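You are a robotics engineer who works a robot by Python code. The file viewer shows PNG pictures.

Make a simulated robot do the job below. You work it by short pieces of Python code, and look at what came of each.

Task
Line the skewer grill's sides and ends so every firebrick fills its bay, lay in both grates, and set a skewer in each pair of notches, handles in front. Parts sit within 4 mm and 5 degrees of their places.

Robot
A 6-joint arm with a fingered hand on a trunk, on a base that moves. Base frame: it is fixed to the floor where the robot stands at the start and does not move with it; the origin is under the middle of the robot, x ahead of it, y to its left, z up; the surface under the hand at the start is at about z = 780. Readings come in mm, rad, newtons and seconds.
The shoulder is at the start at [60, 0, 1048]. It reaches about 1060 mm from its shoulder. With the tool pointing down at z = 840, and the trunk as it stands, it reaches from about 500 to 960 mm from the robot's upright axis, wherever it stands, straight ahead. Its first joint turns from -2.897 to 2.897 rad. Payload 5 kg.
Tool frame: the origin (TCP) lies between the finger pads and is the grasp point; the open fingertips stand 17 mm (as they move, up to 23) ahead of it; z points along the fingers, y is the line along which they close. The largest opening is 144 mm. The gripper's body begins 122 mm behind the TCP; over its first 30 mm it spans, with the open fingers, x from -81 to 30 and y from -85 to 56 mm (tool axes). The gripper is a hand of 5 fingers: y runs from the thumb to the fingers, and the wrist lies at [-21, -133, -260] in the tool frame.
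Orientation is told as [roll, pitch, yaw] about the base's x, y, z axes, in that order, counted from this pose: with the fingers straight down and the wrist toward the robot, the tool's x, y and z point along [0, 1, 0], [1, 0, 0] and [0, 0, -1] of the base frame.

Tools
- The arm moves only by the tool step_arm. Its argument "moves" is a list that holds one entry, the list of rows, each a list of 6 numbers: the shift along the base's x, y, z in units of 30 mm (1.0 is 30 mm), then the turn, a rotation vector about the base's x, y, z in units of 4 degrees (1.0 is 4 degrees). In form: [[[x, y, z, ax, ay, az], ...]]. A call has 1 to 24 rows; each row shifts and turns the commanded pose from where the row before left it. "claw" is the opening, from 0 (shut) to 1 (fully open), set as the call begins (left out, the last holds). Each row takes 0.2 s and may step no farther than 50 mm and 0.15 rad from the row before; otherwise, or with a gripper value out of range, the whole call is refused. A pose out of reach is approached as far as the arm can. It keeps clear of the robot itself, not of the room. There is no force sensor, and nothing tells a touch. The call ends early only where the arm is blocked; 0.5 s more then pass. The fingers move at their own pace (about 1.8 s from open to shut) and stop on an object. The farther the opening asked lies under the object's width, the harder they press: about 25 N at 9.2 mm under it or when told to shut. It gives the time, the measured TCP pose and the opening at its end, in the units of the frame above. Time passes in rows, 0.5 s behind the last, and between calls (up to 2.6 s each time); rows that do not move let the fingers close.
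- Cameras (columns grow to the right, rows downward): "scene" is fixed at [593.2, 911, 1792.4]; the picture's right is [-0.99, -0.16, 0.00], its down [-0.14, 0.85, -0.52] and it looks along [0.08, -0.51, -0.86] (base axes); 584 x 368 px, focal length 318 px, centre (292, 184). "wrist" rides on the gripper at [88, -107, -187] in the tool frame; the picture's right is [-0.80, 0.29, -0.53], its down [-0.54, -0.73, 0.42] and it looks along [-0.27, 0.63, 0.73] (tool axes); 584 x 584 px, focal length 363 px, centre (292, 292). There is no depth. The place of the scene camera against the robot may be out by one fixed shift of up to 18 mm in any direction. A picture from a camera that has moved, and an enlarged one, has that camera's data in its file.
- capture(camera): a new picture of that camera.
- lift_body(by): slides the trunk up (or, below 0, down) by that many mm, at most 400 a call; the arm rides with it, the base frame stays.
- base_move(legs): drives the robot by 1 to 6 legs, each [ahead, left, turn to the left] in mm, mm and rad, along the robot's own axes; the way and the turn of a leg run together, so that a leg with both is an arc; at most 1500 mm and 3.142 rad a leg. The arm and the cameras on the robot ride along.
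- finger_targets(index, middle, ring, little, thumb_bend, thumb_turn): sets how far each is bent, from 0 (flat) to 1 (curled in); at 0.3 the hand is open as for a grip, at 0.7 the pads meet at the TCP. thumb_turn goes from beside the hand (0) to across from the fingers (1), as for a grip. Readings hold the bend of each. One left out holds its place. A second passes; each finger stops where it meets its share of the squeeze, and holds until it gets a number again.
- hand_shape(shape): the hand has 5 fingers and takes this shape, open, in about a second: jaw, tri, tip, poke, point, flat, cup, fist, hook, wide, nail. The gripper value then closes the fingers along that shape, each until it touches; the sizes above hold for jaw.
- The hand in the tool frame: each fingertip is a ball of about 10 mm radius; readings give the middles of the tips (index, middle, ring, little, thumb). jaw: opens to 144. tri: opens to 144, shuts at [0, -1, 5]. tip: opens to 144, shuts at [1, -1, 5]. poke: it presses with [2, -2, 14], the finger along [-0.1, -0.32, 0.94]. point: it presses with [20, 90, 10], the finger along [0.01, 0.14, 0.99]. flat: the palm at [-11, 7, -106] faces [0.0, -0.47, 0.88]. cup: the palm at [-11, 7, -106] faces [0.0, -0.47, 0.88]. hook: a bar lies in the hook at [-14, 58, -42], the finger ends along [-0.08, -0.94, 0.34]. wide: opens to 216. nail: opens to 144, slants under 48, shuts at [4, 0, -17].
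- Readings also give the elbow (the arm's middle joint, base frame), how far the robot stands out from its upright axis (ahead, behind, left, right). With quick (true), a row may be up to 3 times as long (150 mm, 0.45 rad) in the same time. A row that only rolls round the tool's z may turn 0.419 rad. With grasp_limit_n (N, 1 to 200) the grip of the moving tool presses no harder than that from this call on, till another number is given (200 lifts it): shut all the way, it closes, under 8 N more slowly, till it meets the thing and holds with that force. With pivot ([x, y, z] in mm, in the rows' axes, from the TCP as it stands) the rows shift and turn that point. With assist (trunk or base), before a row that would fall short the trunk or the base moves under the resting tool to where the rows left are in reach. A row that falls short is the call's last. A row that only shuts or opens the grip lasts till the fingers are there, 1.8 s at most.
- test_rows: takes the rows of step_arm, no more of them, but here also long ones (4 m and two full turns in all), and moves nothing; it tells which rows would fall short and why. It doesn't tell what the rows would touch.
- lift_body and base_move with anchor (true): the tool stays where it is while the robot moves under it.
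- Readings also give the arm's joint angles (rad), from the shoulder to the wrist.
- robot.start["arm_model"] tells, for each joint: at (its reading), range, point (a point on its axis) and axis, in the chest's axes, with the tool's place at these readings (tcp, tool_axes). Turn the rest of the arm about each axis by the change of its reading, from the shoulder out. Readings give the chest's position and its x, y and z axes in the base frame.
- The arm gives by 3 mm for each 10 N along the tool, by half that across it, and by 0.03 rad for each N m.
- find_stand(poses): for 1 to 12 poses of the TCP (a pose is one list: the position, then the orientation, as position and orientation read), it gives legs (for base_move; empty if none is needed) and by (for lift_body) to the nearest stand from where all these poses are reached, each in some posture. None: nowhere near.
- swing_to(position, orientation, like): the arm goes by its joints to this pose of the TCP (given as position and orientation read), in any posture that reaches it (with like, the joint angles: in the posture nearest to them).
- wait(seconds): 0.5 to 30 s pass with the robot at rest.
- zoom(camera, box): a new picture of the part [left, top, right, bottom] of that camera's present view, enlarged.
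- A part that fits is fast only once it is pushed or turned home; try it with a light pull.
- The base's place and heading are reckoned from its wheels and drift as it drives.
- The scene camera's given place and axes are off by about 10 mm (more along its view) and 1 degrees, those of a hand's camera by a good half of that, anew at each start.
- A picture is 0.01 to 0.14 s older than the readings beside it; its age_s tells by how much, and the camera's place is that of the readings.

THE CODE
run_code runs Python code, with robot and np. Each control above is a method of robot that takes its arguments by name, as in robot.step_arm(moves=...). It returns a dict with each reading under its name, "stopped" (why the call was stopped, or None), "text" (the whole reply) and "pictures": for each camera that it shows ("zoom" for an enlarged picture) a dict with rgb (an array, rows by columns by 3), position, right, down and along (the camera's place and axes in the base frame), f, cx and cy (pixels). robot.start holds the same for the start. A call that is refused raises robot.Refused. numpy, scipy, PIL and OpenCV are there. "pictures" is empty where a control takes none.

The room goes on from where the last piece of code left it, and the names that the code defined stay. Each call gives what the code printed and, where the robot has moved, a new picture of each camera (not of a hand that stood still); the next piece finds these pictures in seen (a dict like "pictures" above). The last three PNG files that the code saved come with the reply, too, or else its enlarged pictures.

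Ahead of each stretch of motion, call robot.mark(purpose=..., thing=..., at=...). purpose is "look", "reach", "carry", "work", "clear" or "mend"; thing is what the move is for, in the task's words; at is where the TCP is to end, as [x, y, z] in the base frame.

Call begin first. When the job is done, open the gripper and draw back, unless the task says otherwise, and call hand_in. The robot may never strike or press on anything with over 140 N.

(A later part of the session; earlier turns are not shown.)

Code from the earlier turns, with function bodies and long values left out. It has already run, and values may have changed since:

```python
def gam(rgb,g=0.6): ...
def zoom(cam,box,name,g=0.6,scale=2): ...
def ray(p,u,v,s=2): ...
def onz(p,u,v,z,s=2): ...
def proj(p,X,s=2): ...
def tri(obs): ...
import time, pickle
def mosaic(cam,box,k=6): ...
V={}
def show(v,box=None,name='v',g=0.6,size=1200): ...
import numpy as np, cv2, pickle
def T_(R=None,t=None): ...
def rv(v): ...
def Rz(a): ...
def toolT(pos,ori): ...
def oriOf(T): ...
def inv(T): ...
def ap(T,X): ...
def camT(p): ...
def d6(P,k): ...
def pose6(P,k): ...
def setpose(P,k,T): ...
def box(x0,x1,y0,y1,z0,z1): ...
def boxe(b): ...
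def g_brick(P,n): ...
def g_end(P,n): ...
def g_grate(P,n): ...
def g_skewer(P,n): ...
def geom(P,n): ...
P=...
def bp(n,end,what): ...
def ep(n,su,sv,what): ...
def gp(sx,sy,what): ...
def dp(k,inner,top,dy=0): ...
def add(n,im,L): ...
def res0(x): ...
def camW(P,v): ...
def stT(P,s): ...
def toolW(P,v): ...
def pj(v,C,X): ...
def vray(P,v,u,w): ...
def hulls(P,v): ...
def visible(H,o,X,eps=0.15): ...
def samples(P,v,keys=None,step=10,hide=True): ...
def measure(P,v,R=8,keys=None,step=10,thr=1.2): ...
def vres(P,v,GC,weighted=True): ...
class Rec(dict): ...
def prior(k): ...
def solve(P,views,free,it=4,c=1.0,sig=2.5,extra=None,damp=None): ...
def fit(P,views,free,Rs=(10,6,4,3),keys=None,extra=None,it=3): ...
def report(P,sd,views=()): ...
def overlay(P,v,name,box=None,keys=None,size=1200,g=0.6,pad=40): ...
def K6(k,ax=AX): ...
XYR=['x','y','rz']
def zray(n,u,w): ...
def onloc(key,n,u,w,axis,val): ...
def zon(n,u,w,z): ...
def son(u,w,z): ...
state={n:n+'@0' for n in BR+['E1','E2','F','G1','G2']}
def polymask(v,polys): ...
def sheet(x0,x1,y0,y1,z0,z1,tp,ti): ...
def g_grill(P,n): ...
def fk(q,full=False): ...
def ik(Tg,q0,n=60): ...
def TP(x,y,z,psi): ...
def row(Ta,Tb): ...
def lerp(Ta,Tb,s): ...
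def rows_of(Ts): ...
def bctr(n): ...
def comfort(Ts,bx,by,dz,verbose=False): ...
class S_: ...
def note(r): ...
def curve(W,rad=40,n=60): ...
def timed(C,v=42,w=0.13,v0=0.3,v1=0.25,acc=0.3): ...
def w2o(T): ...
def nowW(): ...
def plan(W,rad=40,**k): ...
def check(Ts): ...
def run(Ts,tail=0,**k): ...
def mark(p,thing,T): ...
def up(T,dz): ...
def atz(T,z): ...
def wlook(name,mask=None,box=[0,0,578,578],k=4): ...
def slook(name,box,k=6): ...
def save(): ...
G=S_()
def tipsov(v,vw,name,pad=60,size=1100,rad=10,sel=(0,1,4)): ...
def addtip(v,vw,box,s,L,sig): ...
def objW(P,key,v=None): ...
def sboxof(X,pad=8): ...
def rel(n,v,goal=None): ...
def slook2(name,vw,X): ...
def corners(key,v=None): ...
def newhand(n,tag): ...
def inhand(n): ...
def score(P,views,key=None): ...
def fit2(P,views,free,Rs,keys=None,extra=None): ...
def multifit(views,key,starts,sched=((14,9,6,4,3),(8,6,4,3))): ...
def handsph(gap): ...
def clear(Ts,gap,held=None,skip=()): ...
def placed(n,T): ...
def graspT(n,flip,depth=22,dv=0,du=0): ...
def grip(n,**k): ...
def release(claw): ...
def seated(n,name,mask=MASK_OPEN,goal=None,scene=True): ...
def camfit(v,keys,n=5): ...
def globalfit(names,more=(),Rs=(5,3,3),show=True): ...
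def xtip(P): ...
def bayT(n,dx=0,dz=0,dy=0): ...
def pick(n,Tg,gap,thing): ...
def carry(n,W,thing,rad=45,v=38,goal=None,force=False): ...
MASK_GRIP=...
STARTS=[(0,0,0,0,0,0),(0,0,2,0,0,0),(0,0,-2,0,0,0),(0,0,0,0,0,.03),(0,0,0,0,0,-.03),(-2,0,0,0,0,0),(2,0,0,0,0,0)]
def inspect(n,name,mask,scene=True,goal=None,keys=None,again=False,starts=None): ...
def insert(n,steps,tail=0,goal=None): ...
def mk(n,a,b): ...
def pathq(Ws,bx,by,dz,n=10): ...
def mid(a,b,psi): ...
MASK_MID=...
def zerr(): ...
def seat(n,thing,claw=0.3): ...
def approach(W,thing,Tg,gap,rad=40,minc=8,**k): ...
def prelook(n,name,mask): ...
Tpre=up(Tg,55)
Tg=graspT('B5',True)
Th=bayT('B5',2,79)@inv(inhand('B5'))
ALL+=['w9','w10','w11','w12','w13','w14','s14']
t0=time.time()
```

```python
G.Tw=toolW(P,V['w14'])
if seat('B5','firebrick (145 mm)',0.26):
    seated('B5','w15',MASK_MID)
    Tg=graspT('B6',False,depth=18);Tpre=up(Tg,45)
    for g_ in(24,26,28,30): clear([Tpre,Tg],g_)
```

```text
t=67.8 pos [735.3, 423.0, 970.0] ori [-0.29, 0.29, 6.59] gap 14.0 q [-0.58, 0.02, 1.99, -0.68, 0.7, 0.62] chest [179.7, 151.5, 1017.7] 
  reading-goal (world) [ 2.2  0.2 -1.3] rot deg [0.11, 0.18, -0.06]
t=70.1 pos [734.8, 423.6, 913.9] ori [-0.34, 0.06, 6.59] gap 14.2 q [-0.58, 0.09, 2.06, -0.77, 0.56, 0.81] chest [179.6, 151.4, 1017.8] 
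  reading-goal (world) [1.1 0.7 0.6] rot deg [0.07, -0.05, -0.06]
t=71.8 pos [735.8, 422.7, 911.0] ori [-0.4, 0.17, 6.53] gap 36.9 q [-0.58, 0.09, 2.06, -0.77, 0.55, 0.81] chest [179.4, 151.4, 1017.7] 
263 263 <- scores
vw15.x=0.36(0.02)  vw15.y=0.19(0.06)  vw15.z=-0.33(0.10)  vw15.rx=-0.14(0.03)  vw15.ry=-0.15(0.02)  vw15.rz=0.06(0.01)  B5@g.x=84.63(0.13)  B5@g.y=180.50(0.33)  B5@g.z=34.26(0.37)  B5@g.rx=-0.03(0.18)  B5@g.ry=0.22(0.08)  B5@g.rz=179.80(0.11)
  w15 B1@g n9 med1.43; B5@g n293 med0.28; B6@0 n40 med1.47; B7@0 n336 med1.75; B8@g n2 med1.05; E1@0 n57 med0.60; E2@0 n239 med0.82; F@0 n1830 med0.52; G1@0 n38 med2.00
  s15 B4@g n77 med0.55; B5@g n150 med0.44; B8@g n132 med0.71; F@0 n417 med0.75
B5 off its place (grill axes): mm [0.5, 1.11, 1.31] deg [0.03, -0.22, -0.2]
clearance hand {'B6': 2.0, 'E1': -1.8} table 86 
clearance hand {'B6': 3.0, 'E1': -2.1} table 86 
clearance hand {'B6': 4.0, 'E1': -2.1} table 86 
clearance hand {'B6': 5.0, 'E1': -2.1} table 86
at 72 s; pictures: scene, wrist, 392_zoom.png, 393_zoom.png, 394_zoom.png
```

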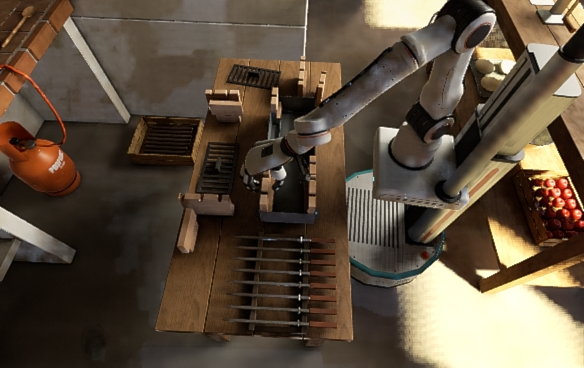

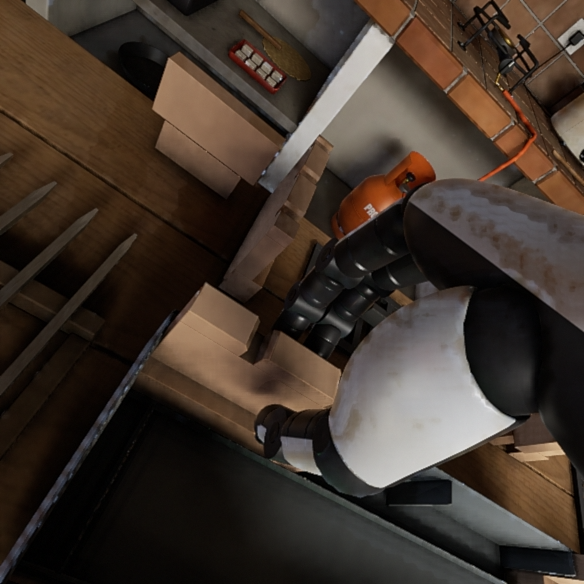

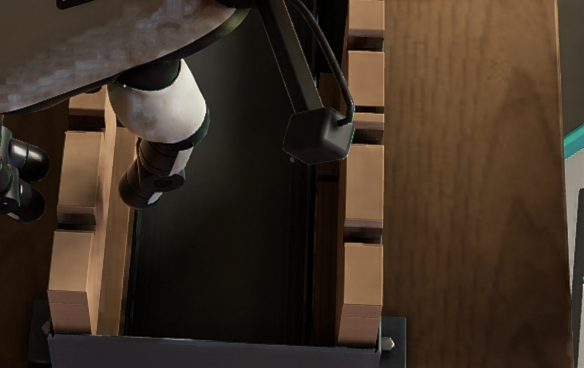

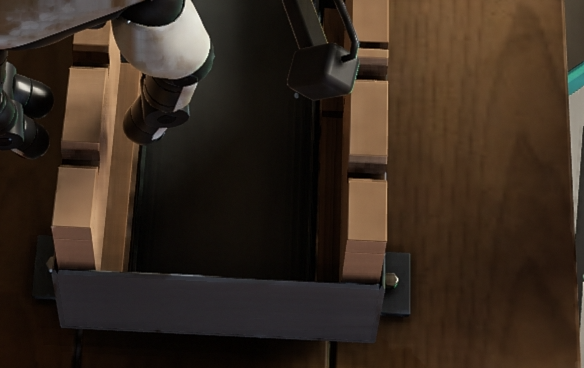

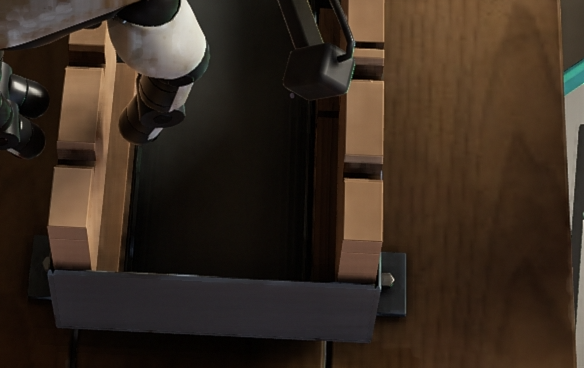

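```python
def boxd(X,pt):
    lo,hi=pt.min(0),pt.max(0);d=np.maximum(lo-X,X-hi)
    return np.linalg.norm(np.maximum(d,0),axis=-1)+np.minimum(d.max(-1),0)
def clear(Ts,gap,held=None,skip=()):
    S=handsph(gap);out={};outb={}
    Tf=[lerp(a,b,s) for a,b in zip(Ts[:-1],Ts[1:]) for s in np.arange(8)/8]+[Ts[-1]]
    X=np.stack([ap(T,S[:,:3]) for T in Tf])
    if held:
        E=geom(P,held)[1];pts=np.concatenate([E[:,0]+(E[:,1]-E[:,0])*s for s in np.linspace(0,1,17 if held[0]!='S' else 80)]);Hh=inhand(held)
        Y=np.stack([ap(T@Hh,pts) for T in Tf])
    for n,key in state.items():
        if n==held or n in skip or '@h' in key: continue
        Ti=inv(objW(P,key));d=1e9;db=1e9;Xl=ap(Ti,X)
        if held: Yl=ap(Ti,Y)
        for pt in geom(P,n)[0]:
            d=min(d,(boxd(Xl,pt)-S[:,3]).min())
            if held: db=min(db,boxd(Yl,pt).min())
        if d<25: out[n]=round(float(d),1)
        if db<25: outb[n]=round(float(db),1)
    print('clearance hand',out,'table %.0f'%((X[...,2]-S[:,3]).min()-P['tz']),('load '+str(outb)) if held else '')
    return min(list(out.values())+[99]),min(list(outb.values())+[99])
print(ap(inv(objW(P,'E1@0')),ap(objW(P,'B6@0'),[0,0,0])))
for dep in(14,16,18):
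    for g_ in(25,28): 
        Tg=graspT('B6',False,depth=dep);print(dep,g_,end=' ');clear([up(Tg,45),Tg],g_)
G.Tw=G.Tl
Tg=graspT('B6',False,depth=15);Tpre=up(Tg,42)
if approach([atz(G.Tl,985),atz(Tpre,975),Tpre],'firebrick (130 mm)',Tg,37,rad=[30,35]):
    v=prelook('B6','w16',MASK_MID);overlay(P,v,'v1',g=.55)
```

```text
[-36.4 -18.5   0. ]
14 25 clearance hand {'B6': 2.5, 'E1': 3.0} table 90 
14 28 clearance hand {'B6': 4.0, 'E1': 1.5} table 90 
16 25 clearance hand {'B6': 2.5, 'E1': 3.0} table 88 
16 28 clearance hand {'B6': 4.0, 'E1': 1.5} table 88 
18 25 clearance hand {'B6': 2.5, 'E1': 1.5} table 86 
18 28 clearance hand {'B6': 4.0, 'E1': 0.5} table 86 
clearance hand {'B6': 23.1} table 131 
rows 17 ikerr 0.0 qmin [-0.58, 0.02, 0.82, -1.14, 0.56, 0.62] qmax [0.01, 0.88, 2.06, -0.69, 1.66, 1.05] max dq 0.2
every row is in reach
t=76.5 pos [991.8, 16.5, 927.8] ori [0.23, 0.06, -80.67] gap 37.1 q [0.01, 0.87, 0.86, -1.13, 1.59, 1.06] chest [181.5, 150.4, 1018.7] 
  reading-goal (world) [ 2.1  0.3 -1.1] rot deg [0.09, -0.19, -0.02]
657 653 <- cam scores
vw16.x=-0.60(0.05)  vw16.y=-0.26(0.05)  vw16.z=0.18(0.13)  vw16.rx=0.07(0.03)  vw16.ry=0.12(0.02)  vw16.rz=0.02(0.01)
  w16 B6@0 n260 med0.70
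  object shift [0.02, 0.07, -0.15]
v1 box [0, 0, 2312, 2312] scale 0.519
at 77 s; pictures: scene, wrist, v1.png
```

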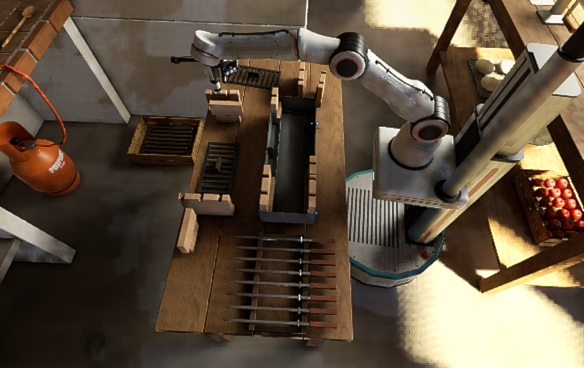

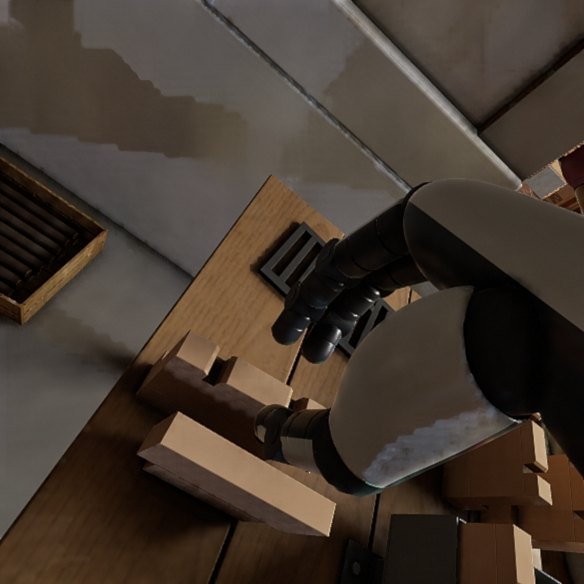

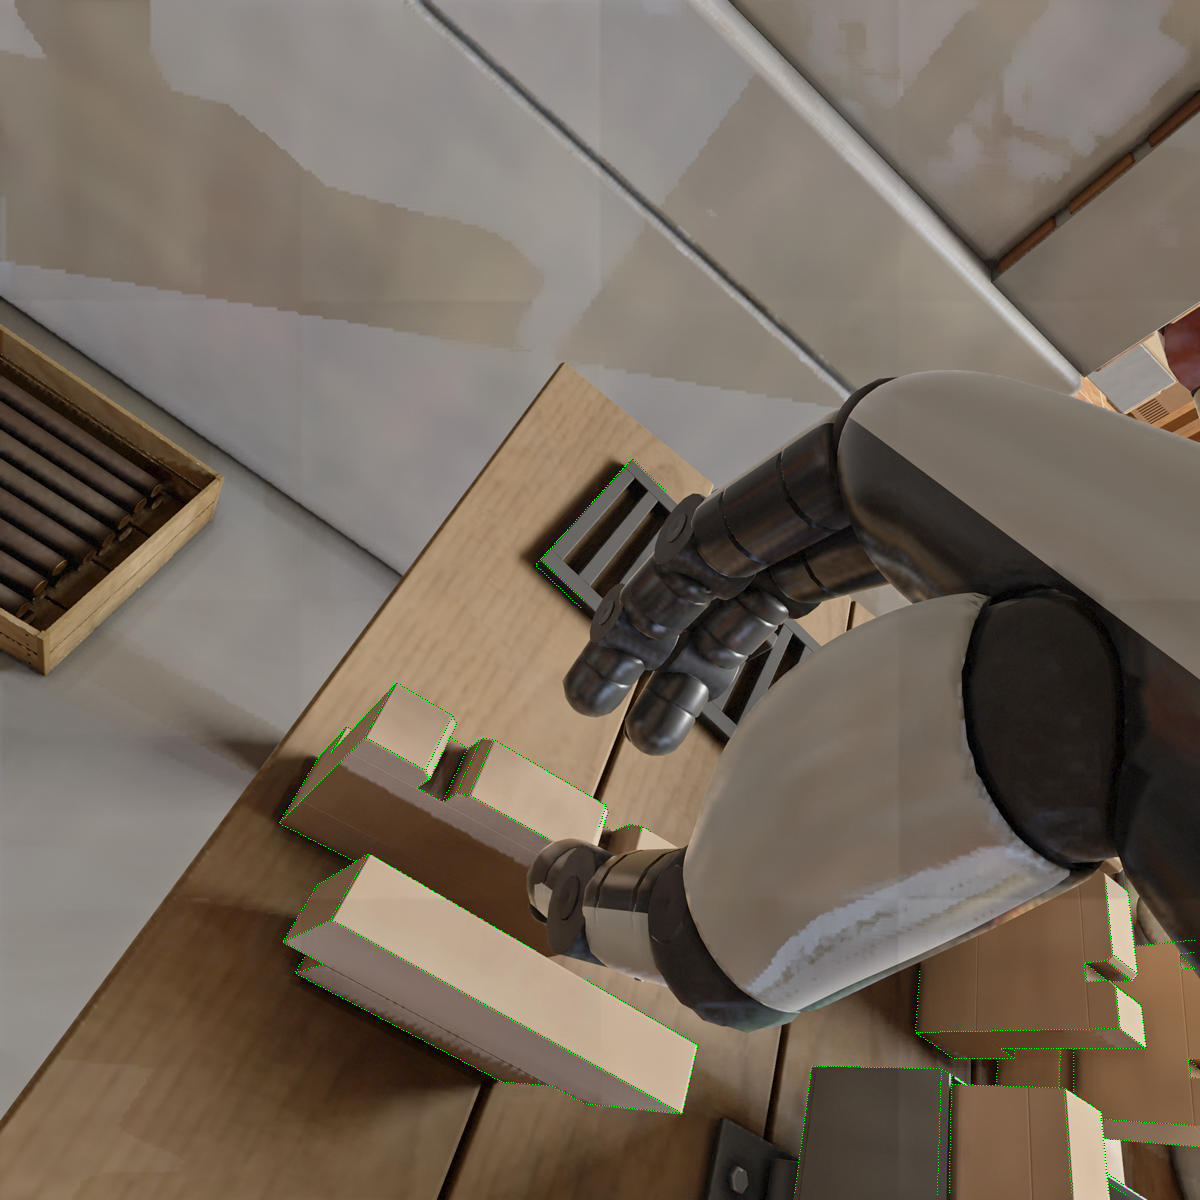

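```python
def pick(n,Tg,gap,v=25,minc=1.0,**k):
    W=plan([Tg],v=v);c=clear(W,gap)
    assert c[0]>minc
    r=run(W,**k);assert not r['stopped'];print(r['fingertips'])
    r=grip(n);assert 9<r['finger_gap']<22
    return r
Tg=graspT('B6',False,depth=15);print(Tg[:3,3],G.Tw[:3,3])
pick('B6',Tg,26,v=18,claw=0.185)
Th=bayT('B6',2.5,79)@inv(inhand('B6'))
Ts=plan([atz(Tg,1030),TP(890,25,1058,-55),TP(700,45,1058,-5),atz(Th,1030),Th],rad=[25,60,40,15]);clear(Ts[2:],14,held='B6');check(Ts)
```

```text
[988.7  14.9 886.4] [990.3  14.8 927.6]
clearance hand {'B6': 2.9, 'E1': 2.4} table 89 
t=78.0 pos [990.7, 17.0, 886.6] ori [0.11, 0.06, -80.67] gap 24.4 q [0.01, 0.88, 0.94, -1.11, 1.5, 1.15] chest [181.5, 150.4, 1018.7] 
  reading-goal (world) [ 1.   0.7 -0.3] rot deg [0.07, -0.08, 0.13]
[[12.1, 24.2, 6.4], [-11.1, 24.2, 5.1], [-36.5, -10.8, -77.1], [-52.0, -11.6, -87.8], [0.4, -24.0, 4.9]]
t=79.3 pos [990.4, 16.9, 886.6] ori [-0.29, -0.06, -80.67] gap 14.4 q [0.01, 0.89, 0.92, -1.11, 1.52, 1.14] chest [181.7, 150.4, 1018.7] 
[[12.5, 17.2, 5.9], [-13.6, 16.9, 5.8], [-35.2, -10.6, -85.8], [-51.3, -10.0, -94.1], [0.3, -18.1, 3.9]] [0.66, 0.66, 0.98, 0.99, 0.66, 1.0]
clearance hand {} table 125 load {'B1': 23.4, 'E1': 24.1, 'F': 8.8}
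rows 19 ikerr 0.0 qmin [0.01, -0.43, 0.69, -1.19, 0.81, -1.14] qmax [0.5, 0.89, 2.33, 0.3, 1.78, 1.15] max dq 0.29
every row is in reach
at 79 s; pictures: scene, wrist
```

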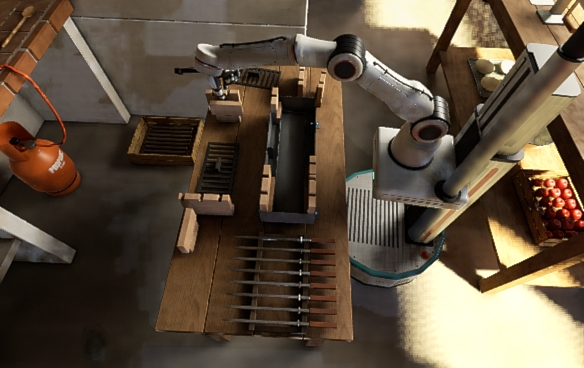

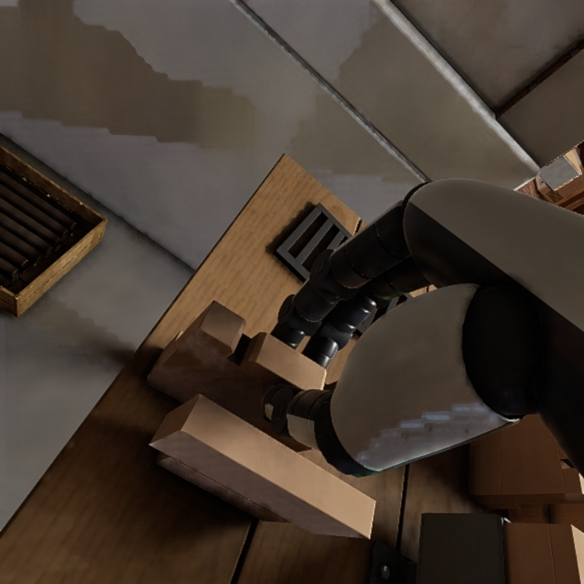

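```python
if carry('B6',[atz(Tg,1030),TP(890,25,1058,-55),TP(700,45,1058,-5),atz(Th,1030),Th],'firebrick (130 mm)',rad=[25,60,40,15],v=34):
    inspect('B6','w17',MASK_GRIP)
    overlay(P,V['w17'],'v1',g=.5,box=[0,700,2100,2312])
```

```text
clearance hand {'E1': 24.9} table 119 load {'B1': 23.2, 'E1': 24.0, 'F': 8.8}
rows 20 ikerr 0.0 qmin [0.01, -0.44, 0.65, -1.21, 0.81, -1.14] qmax [0.5, 0.89, 2.33, 0.3, 1.82, 1.15] max dq 0.29
every row is in reach
t=83.7 pos [626.2, 46.4, 999.7] ori [-0.11, -0.06, 5.9] gap 14.2 q [0.5, -0.42, 2.33, 0.3, 0.87, -1.14] chest [180.0, 149.3, 1019.4] 
  reading-goal (world) [-0.7  1.2  1. ] rot deg [-0.11, -0.05, -0.1]
[[11.5, 17.7, 6.1], [-11.5, 18.2, 4.9], [-36.3, -7.2, -92.5], [-52.3, -7.4, -99.9], [0.3, -18.1, 3.9]]
1771 1727 <- cam scores
280 280 281 280 280 280 280 280 <- scores
vw17.x=0.63(0.09)  vw17.y=0.92(0.05)  vw17.z=0.67(0.07)  vw17.rx=-0.05(0.02)  vw17.ry=0.13(0.02)  vw17.rz=0.00(0.01)  B6@h17.x=-12.08(0.11)  B6@h17.y=-1.49(0.09)  B6@h17.z=-104.22(0.29)  B6@h17.rx=-0.20(0.06)  B6@h17.ry=1.44(0.06)  B6@h17.rz=1.16(0.08)
  w17 B1@g n104 med0.40; B2@0 n335 med0.67; B3@0 n193 med0.61; B5@g n2 med1.09; B6@h17 n315 med0.25; B7@0 n124 med0.90; E1@0 n133 med0.39; F@0 n2197 med0.54; G2@0 n321 med0.82
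  s17 B2@0 n63 med0.65; B3@0 n74 med1.22; B6@h17 n141 med0.51; F@0 n123 med0.54
B6 off its place (grill axes): mm [-0.07, -1.72, 79.08] deg [-0.22, 1.28, 1.03]
v1 box [0, 700, 2100, 2312] scale 0.571
at 84 s; pictures: scene, wrist, v1.png
```

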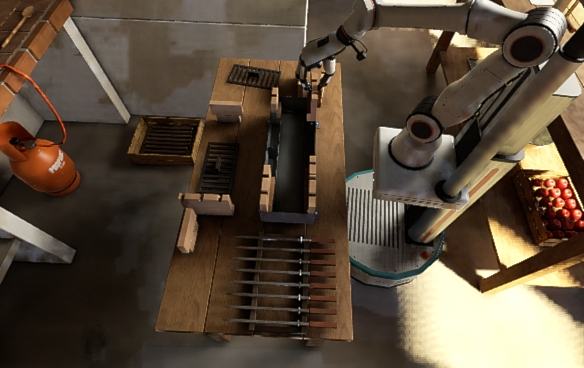

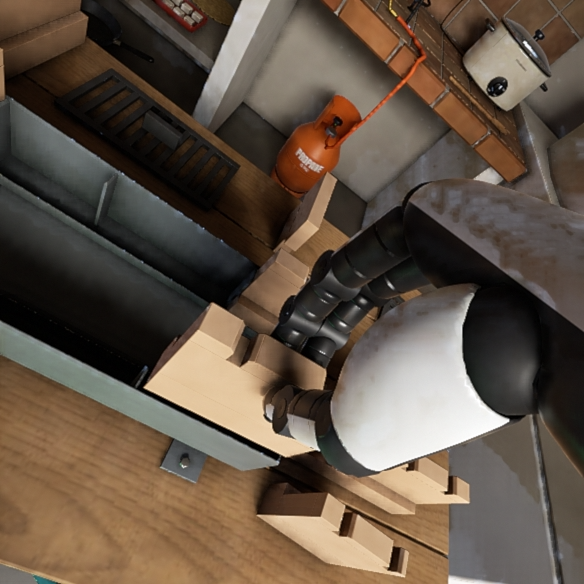

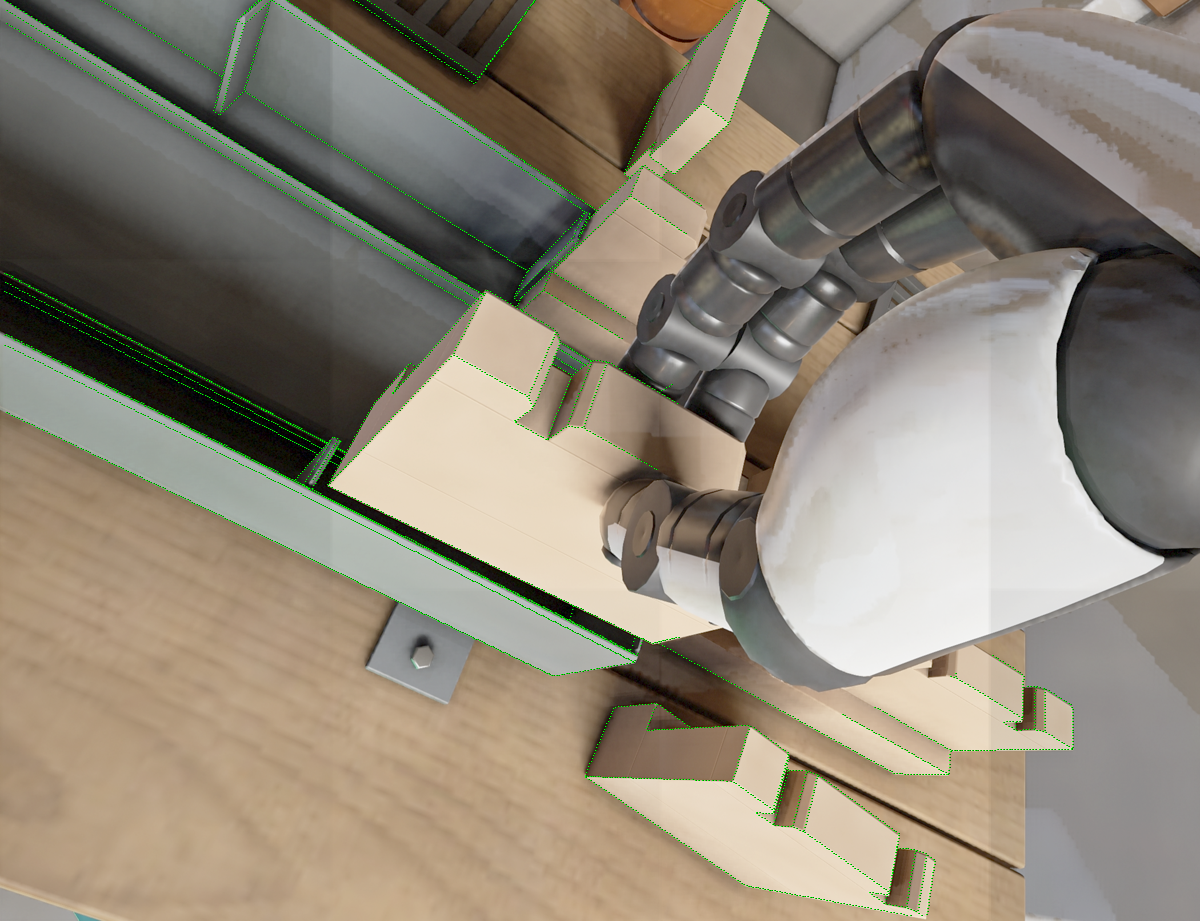

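```python
if seat('B6','firebrick (130 mm)',0.28):
    d,w=seated('B6','w18',MASK_MID)
    if abs(d[2])<2.5:
        G.Tw=G.Tl
        Tg=graspT('B3',True);Tpre=up(Tg,55);print(np.degrees(oriOf(Tg)))
        if approach([atz(G.Tl,980),atz(Tpre,975),Tpre],'firebrick (175 mm)',Tg,40,rad=[25,30]):
            v=prelook('B3','w19',MASK_MID);overlay(P,v,'v1',g=.55)
```

```text
t=86.0 pos [625.9, 46.1, 977.0] ori [0.0, -1.26, 5.16] gap 14.2 q [0.5, -0.42, 2.39, 0.38, 0.79, -1.16] chest [179.9, 149.3, 1019.4] 
  reading-goal (world) [ 1.9  0.7 -1.5] rot deg [-0.25, 0.17, 0.31]
t=88.0 pos [625.3, 46.6, 920.3] ori [0.0, -1.32, 5.1] gap 13.6 q [0.5, -0.35, 2.48, 0.56, 0.64, -1.3] chest [179.6, 149.4, 1019.6] 
  reading-goal (world) [ 1.9  1.2 -0.2] rot deg [-0.24, 0.12, 0.26]
t=89.7 pos [624.4, 47.2, 919.6] ori [0.0, -1.32, 5.1] gap 40.5 q [0.51, -0.35, 2.48, 0.57, 0.63, -1.31] chest [179.7, 149.4, 1019.4] 
204 205 <- scores
vw18.x=1.61(0.06)  vw18.y=-0.68(0.03)  vw18.z=0.94(0.05)  vw18.rx=0.05(0.01)  vw18.ry=0.17(0.01)  vw18.rz=-0.06(0.01)  B6@g.x=-83.68(0.53)  B6@g.y=-186.05(0.28)  B6@g.z=34.41(0.23)  B6@g.rx=0.32(0.13)  B6@g.ry=-0.32(0.26)  B6@g.rz=-0.48(0.13)
  w18 B1@g n98 med0.38; B2@0 n287 med0.43; B3@0 n228 med0.59; B6@g n233 med0.39; B7@0 n20 med2.31; E1@0 n127 med0.42; F@0 n2421 med0.46; G2@0 n283 med0.58
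  s18 B2@0 n48 med0.58; B3@0 n28 med0.91; B6@g n125 med0.70; F@0 n257 med0.55
B6 off its place (grill axes): mm [0.45, 0.83, 1.46] deg [0.31, -0.32, -0.48]
[0.  0.  4.5]
clearance hand {} table 137 
rows 10 ikerr 0.0 qmin [0.51, -0.4, 1.9, 0.41, 0.63, -1.6] qmax [0.81, 0.16, 2.49, 0.58, 0.95, -1.21] max dq 0.11
every row is in reach
t=92.3 pos [696.6, -162.0, 932.1] ori [0.0, 0.17, 4.53] gap 40.5 q [0.81, 0.17, 1.92, 0.5, 0.9, -1.59] chest [179.8, 149.9, 1019.0] 
  reading-goal (world) [ 1.2  0.5 -2.6] rot deg [-0.02, 0.19, -0.04]
1161 401 <- cam scores
vw19.x=1.01(0.03)  vw19.y=0.97(0.04)  vw19.z=-0.24(0.07)  vw19.rx=-0.12(0.02)  vw19.ry=0.17(0.02)  vw19.rz=-0.02(0.01)
  w19 B3@0 n524 med0.58
  object shift [-0.09, -0.03, 0.03]
v1 box [0, 0, 2312, 2312] scale 0.519
at 92 s; pictures: scene, wrist, v1.png
```

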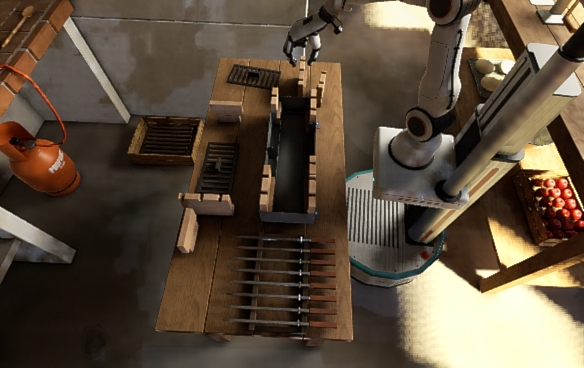

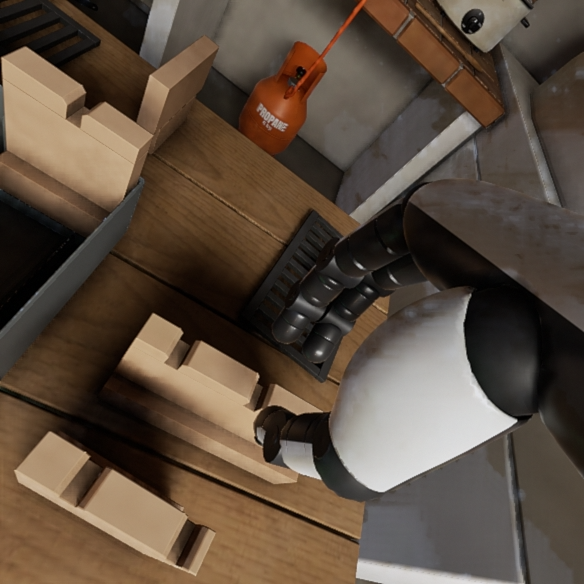

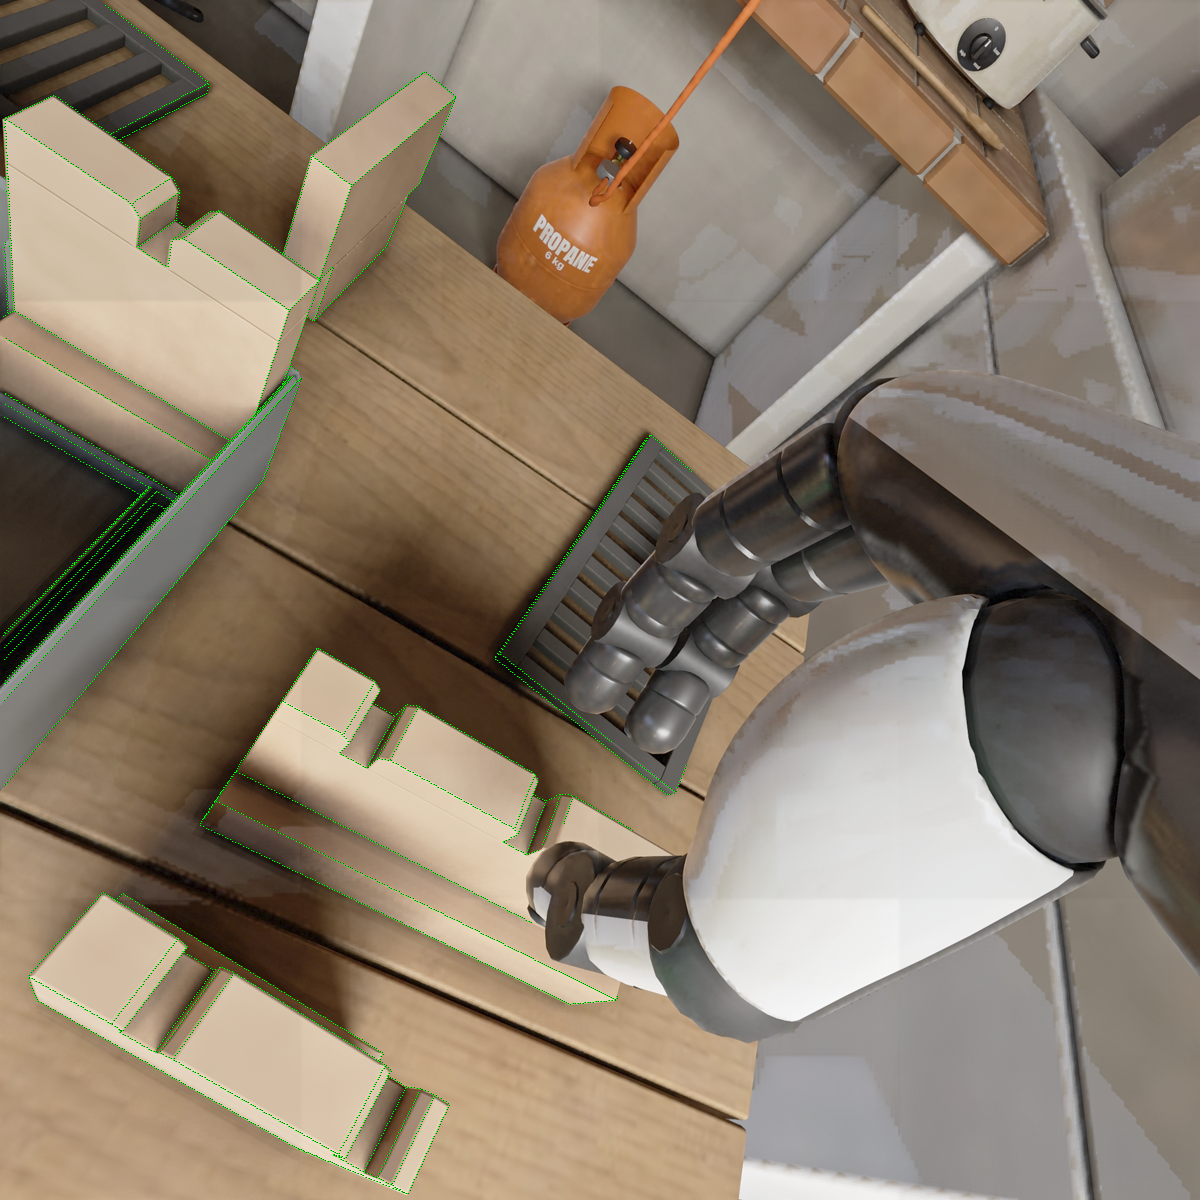

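```python
Tg=graspT('B3',True);print(Tg[:3,3],G.Tw[:3,3])
pick('B3',Tg,40)
Th=bayT('B3',2,121)@inv(inhand('B3'));print(Th[:3,3],np.degrees(oriOf(Th)))
A=atz(Tg,1045);Bq=atz(Th,1046)
if carry('B3',[A,mid(A,Bq,-85),Bq,Th],'firebrick (175 mm)',rad=[30,1,8],v=34):
    inspect('B3','w20',MASK_GRIP)
    overlay(P,V['w20'],'v1',g=.5,box=[0,400,2312,2312])
```

```text
[ 694.2 -163.7  879.4] [ 694.7 -164.1  933.5]
clearance hand {'B3': 10.0} table 82 
t=93.8 pos [697.0, -163.1, 878.3] ori [-0.34, -0.17, 4.58] gap 40.5 q [0.81, 0.23, 1.98, 0.65, 0.78, -1.71] chest [179.9, 149.9, 1018.9] 
  reading-goal (world) [ 1.7 -0.6 -1.4] rot deg [-0.33, -0.18, -0.01]
[[12.1, 30.2, 5.8], [-13.2, 30.5, 4.4], [-35.3, -10.1, -78.0], [-51.0, -11.1, -88.8], [-0.1, -30.6, 4.1]]
t=96.3 pos [696.6, -160.3, 879.2] ori [-0.34, -0.29, 4.58] gap 14.5 q [0.81, 0.23, 1.98, 0.66, 0.78, -1.72] chest [180.1, 149.7, 1018.9] 
[[12.2, 15.1, 6.0], [-12.0, 16.2, 4.4], [-35.1, -8.0, -92.1], [-51.5, -7.8, -100.7], [0.0, -20.0, 3.9]] [0.67, 0.67, 1.0, 1.0, 0.64, 1.0]
[ 608.2  199.3 1033.3] [   0.    0. -174.]
clearance hand {} table 111 load {'B4': 7.5, 'B6': 7.1}
rows 32 ikerr 0.0 qmin [-0.18, -0.28, 1.63, -1.25, 0.78, -1.71] qmax [0.81, 0.23, 2.1, 0.64, 2.63, 2.18] max dq 0.31
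every row is in reach
t=100.8 pos [656.5, 5.3, 1045.1] ori [-0.23, -0.11, -77.06] gap 14.1 q [0.05, -0.22, 2.05, -1.08, 1.42, 1.1] chest [180.2, 149.3, 1018.7] 
t=104.6 pos [609.1, 201.5, 1032.0] ori [-0.52, 0.0, -173.84] gap 12.3 q [-0.17, 0.18, 1.65, -0.99, 2.56, 2.17] chest [180.4, 150.6, 1018.8] 
  reading-goal (world) [ 0.   1.  -1.7] rot deg [0.51, 0.08, 0.16]
[[12.9, 14.8, 6.9], [-12.7, 14.7, 4.4], [-36.1, -6.0, -92.3], [-53.1, -7.1, -99.5], [0.0, -20.0, 3.9]]
361 359 <- cam scores
411 135 246 412 410 144 410 134 <- scores
vw20.x=-0.58(0.13)  vw20.y=1.85(0.13)  vw20.z=-2.03(0.15)  vw20.rx=0.42(0.04)  vw20.ry=0.37(0.04)  vw20.rz=-0.01(0.02)  B3@h20.x=8.22(0.07)  B3@h20.y=-0.16(0.11)  B3@h20.z=-98.47(0.25)  B3@h20.rx=-0.14(0.06)  B3@h20.ry=-0.27(0.06)  B3@h20.rz=182.14(0.04)
  w20 B3@h20 n527 med0.47; B4@g n89 med1.38; B6@g n292 med1.09; B8@g n268 med2.08; F@0 n949 med1.61
  s20 B2@0 n28 med1.74; B3@h20 n185 med0.82; B4@g n10 med0.59; B6@g n10 med1.01; F@0 n171 med0.74
B3 off its place (grill axes): mm [4.56, 1.33, 121.13] deg [-0.21, -0.55, 2.18]
v1 box [0, 400, 2312, 2312] scale 0.519
at 105 s; pictures: scene, wrist, v1.png
```

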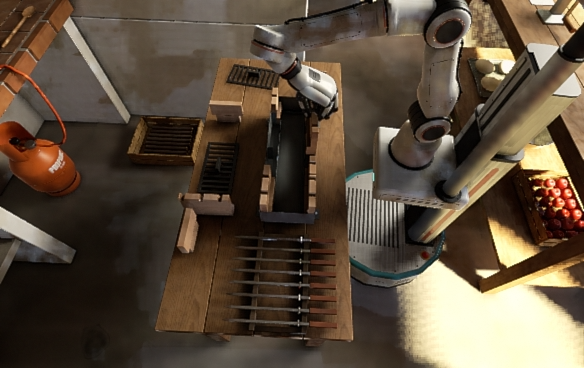

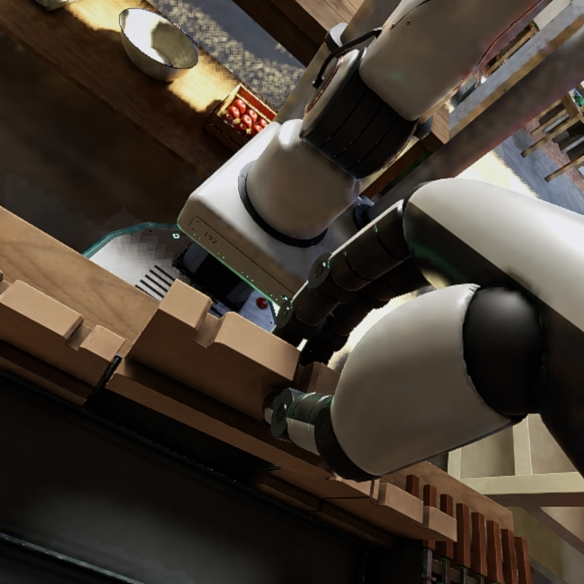

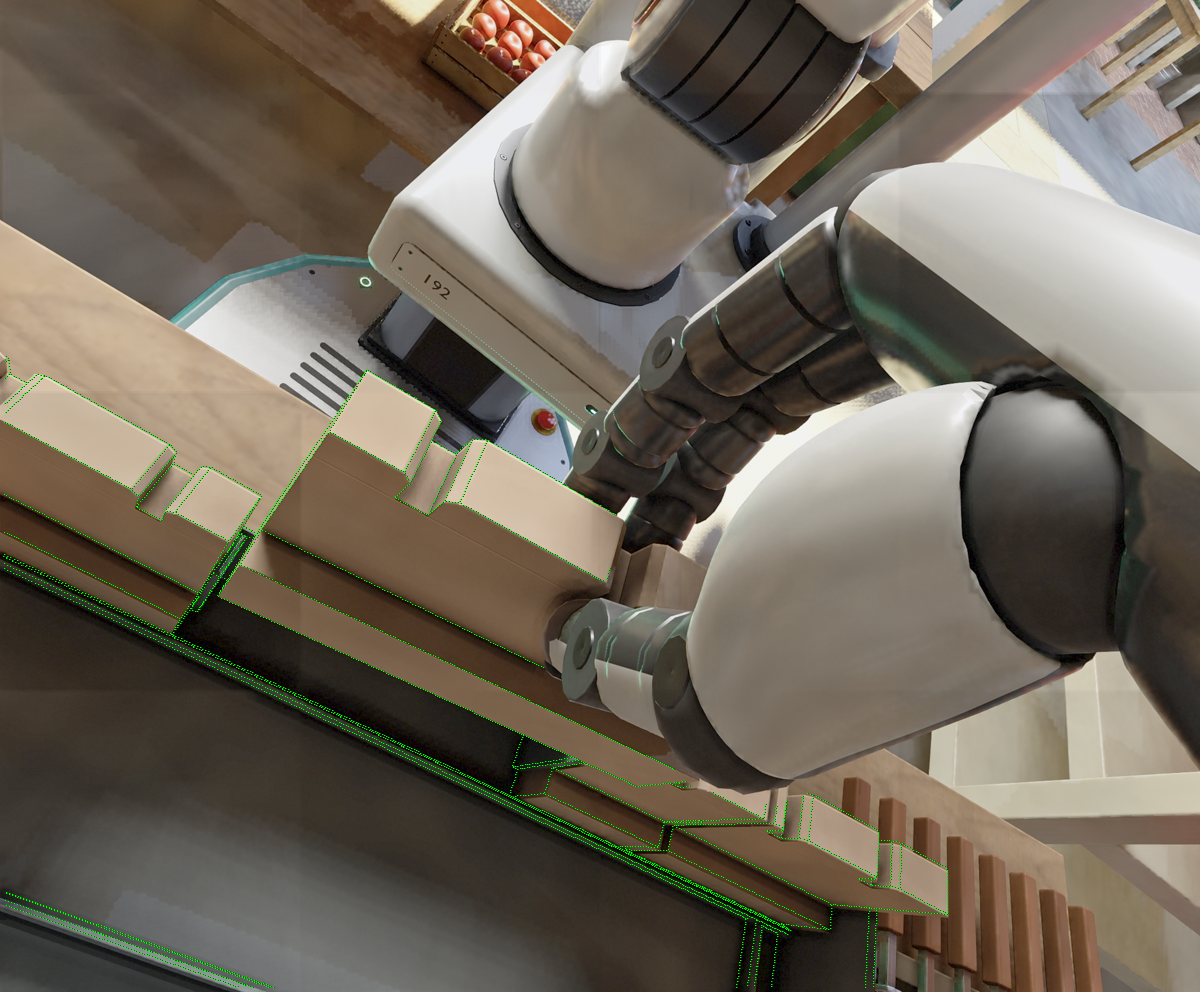

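```python
def camfit(v,keys,n=6,seed=0):
    k='v'+v['name'];best=None;rng=np.random.default_rng(seed)
    keys=keys or [o for o in v['objs'] if '@h' not in o];br=[o for o in keys if o[0]!='F']
    for i in range(n+2):
        Q=dict(P);Q.update({a:0. for a in K6(k)})
        if i>1: Q.update(dict(zip(K6(k),map(float,rng.normal(size=6)*[1.5,1.5,1,.002,.002,.002]))))
        try:
            if i>0: fit2(Q,[v],K6(k),(20,12,8,5),br)
            fit2(Q,[v],K6(k),(12,8,5,3) if i==0 else (5,3),keys)
        except Exception as e: print('x',end=' ');continue
        measure(Q,v,2.5,keys);r=vres(Q,v,{},False);s=(np.concatenate([m[5] for m in v['M']])*np.exp(-0.5*(r/0.7)**2)).sum()
        print('%.0f'%s,end=' ')
        if best is None or s>best[0]: best=(s,Q)
    P.update({a:best[1][a] for a in K6(k)});print('<- cam scores')
v=V['w20'];k=state['B3'];vv=[v,V['s20']]
camfit(v,None);multifit(vv,k,STARTS,sched=((20,12,8,5,3),(10,6,4,3)))
sd=fit2(P,vv,K6('vw20')+K6(k),(3,3));report(P,sd,vv);rel('B3',v)
overlay(P,V['w20'],'v1',g=.45,box=[0,1000,2000,2312]);overlay(P,V['s20'],'v2',g=.5)
```

```text
362 588 589 588 417 588 588 588 <- cam scores
440 441 440 440 441 439 441 441 <- scores
vw20.x=0.10(0.12)  vw20.y=1.77(0.12)  vw20.z=-0.56(0.14)  vw20.rx=-0.12(0.03)  vw20.ry=0.06(0.04)  vw20.rz=-0.04(0.01)  B3@h20.x=8.20(0.07)  B3@h20.y=-0.17(0.11)  B3@h20.z=-98.41(0.23)  B3@h20.rx=-0.12(0.06)  B3@h20.ry=-0.27(0.05)  B3@h20.rz=182.14(0.04)
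  w20 B3@h20 n527 med0.50; B4@g n120 med1.69; B6@g n311 med0.74; B8@g n302 med0.63; F@0 n1248 med0.90
  s20 B2@0 n28 med1.74; B3@h20 n185 med0.31; B4@g n10 med0.59; B6@g n11 med1.00; F@0 n181 med0.74
B3 off its place (grill axes): mm [3.73, 1.2, 119.8] deg [0.13, -0.01, 2.21]
v1 box [0, 1000, 2000, 2312] scale 0.600
v2 box [0, 0, 588, 480] scale 2.041
at 105 s; pictures: v1.png, v2.png
```

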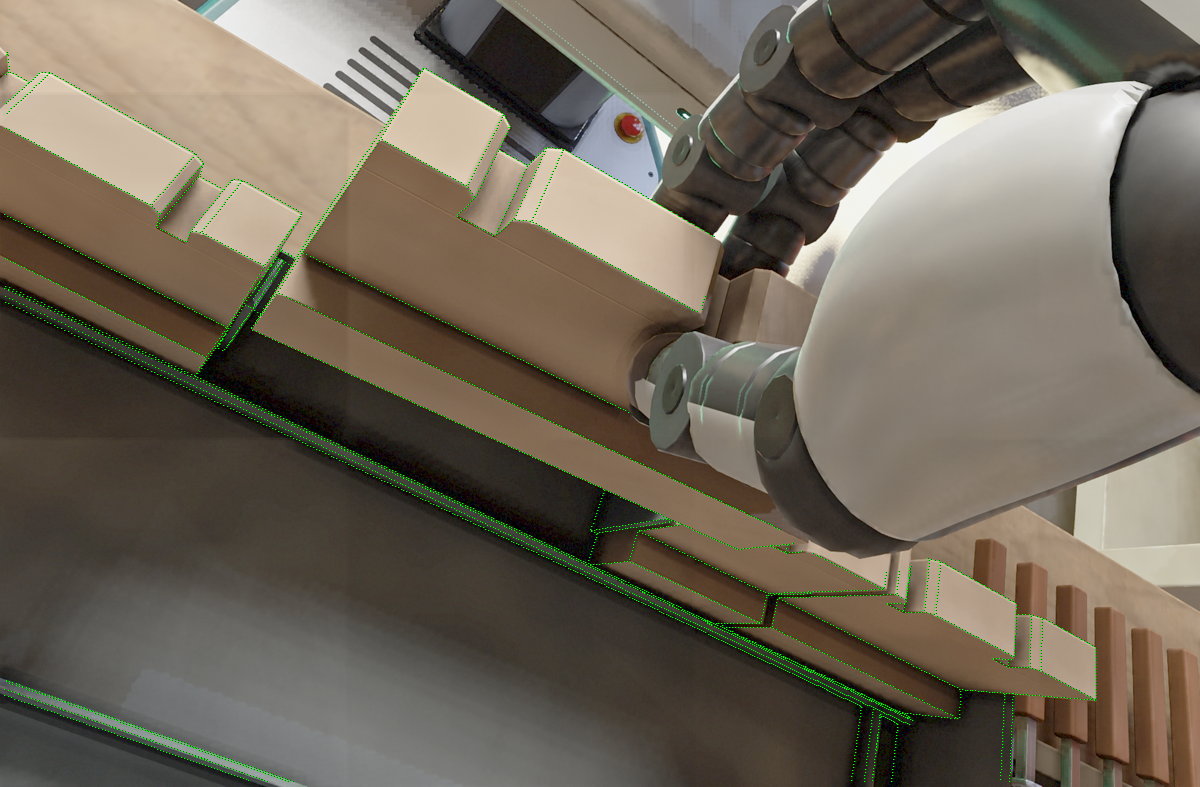

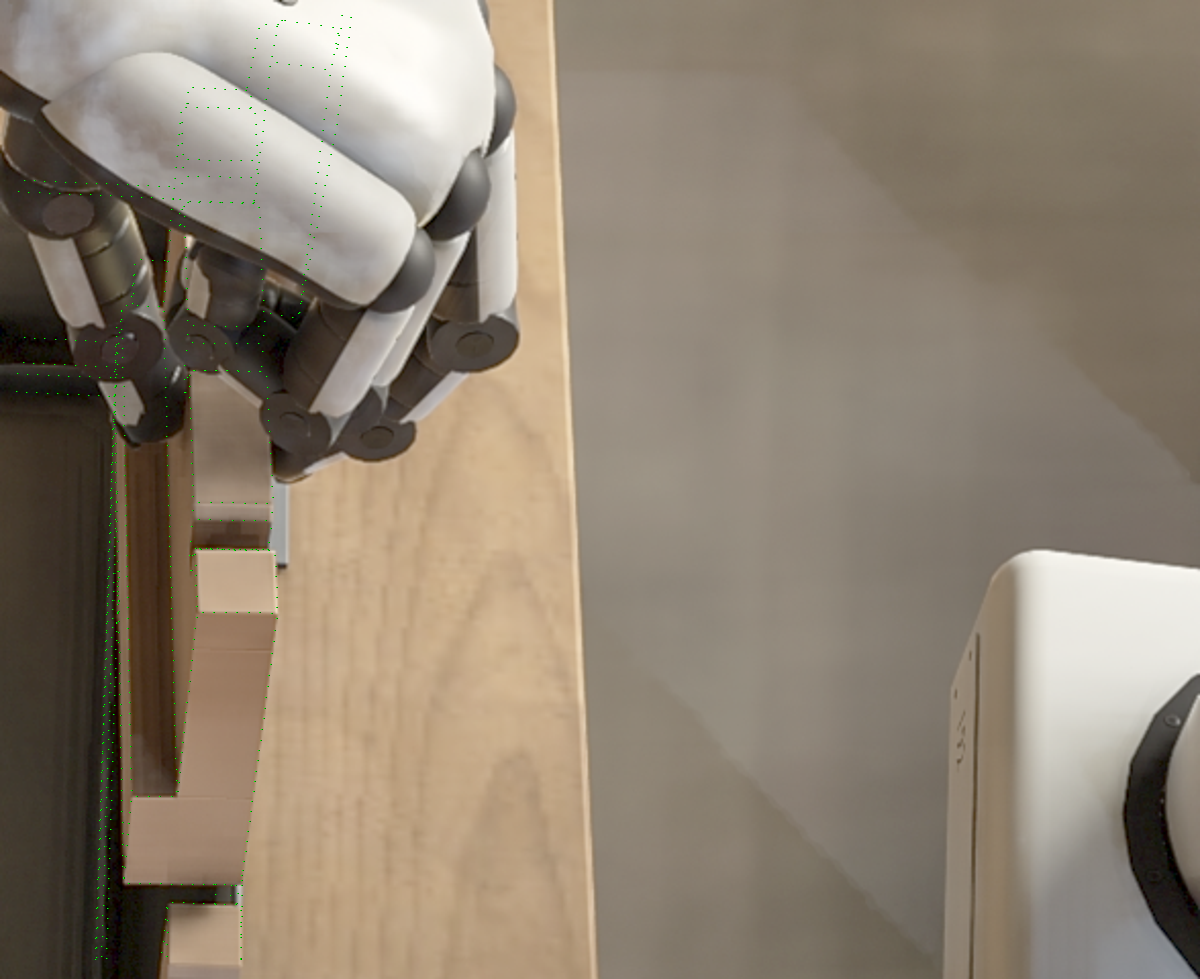

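```python
G.Tw=toolW(P,V['w20'])
insert('B3',[(3,117),(2.5,112),(2,103),(2,92),(2,82),(2,76)],tail=1)
def inspect(n,name,mask,scene=True,goal=None,keys=None,again=False,starts=None,ncam=3):
    if not again:
        k=newhand(n,name[1:]);v=wlook(name,mask);vv=[v]
        if scene: vv.append(slook2('s'+name[1:],v,corners(k,v)))
    else:
        k=state[n];v=V[name];vv=[v]+([V['s'+name[1:]]] if scene else [])
    fixed=[o for o in v['objs'] if o!=k and (keys is None or o in keys)]
    camfit(v,fixed,n=ncam)
    multifit(vv,k,starts or STARTS,sched=((20,12,8,5,3),(10,6,4,3)))
    sd=fit2(P,vv,K6('v'+name)+K6(k),(3,3),fixed+[k])
    report(P,sd,vv);G.Tw=toolW(P,v)
    return rel(n,v,goal)
inspect('B3','w21',MASK_GRIP,starts=STARTS[:3])
overlay(P,V['w21'],'v1',g=.45,box=[0,1000,2000,2312])
```

```text
t=106.4 pos [607.9, 201.5, 988.5] ori [-0.34, -0.11, -175.9] gap 12.3 q [-0.16, 0.2, 1.73, -0.82, 2.36, 2.34] chest [180.4, 150.6, 1018.8] 
  reading-goal (world) [-0.4  1.4 -1.9] rot deg [0.24, -0.12, 0.24]
372 607 608 562 606 <- cam scores
416 416 415 414 <- scores
vw21.x=-0.87(0.08)  vw21.y=1.30(0.09)  vw21.z=-1.08(0.12)  vw21.rx=-0.06(0.03)  vw21.ry=-0.00(0.03)  vw21.rz=0.06(0.01)  B3@h21.x=8.05(0.07)  B3@h21.y=-0.26(0.11)  B3@h21.z=-98.07(0.25)  B3@h21.rx=-0.04(0.06)  B3@h21.ry=-0.23(0.06)  B3@h21.rz=182.16(0.04)
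  w21 B3@h21 n529 med0.44; B4@g n98 med1.59; B6@g n339 med0.61; B8@g n335 med0.68; F@0 n1263 med1.17
  s21 B2@0 n13 med0.74; B3@h21 n180 med0.46; B4@g n37 med0.60; B6@g n46 med1.44; F@0 n226 med0.77
B3 off its place (grill axes): mm [1.65, -0.51, 75.78] deg [0.15, 0.11, 0.24]
v1 box [0, 1000, 2000, 2312] scale 0.600
at 106 s; pictures: scene, wrist, v1.png
```

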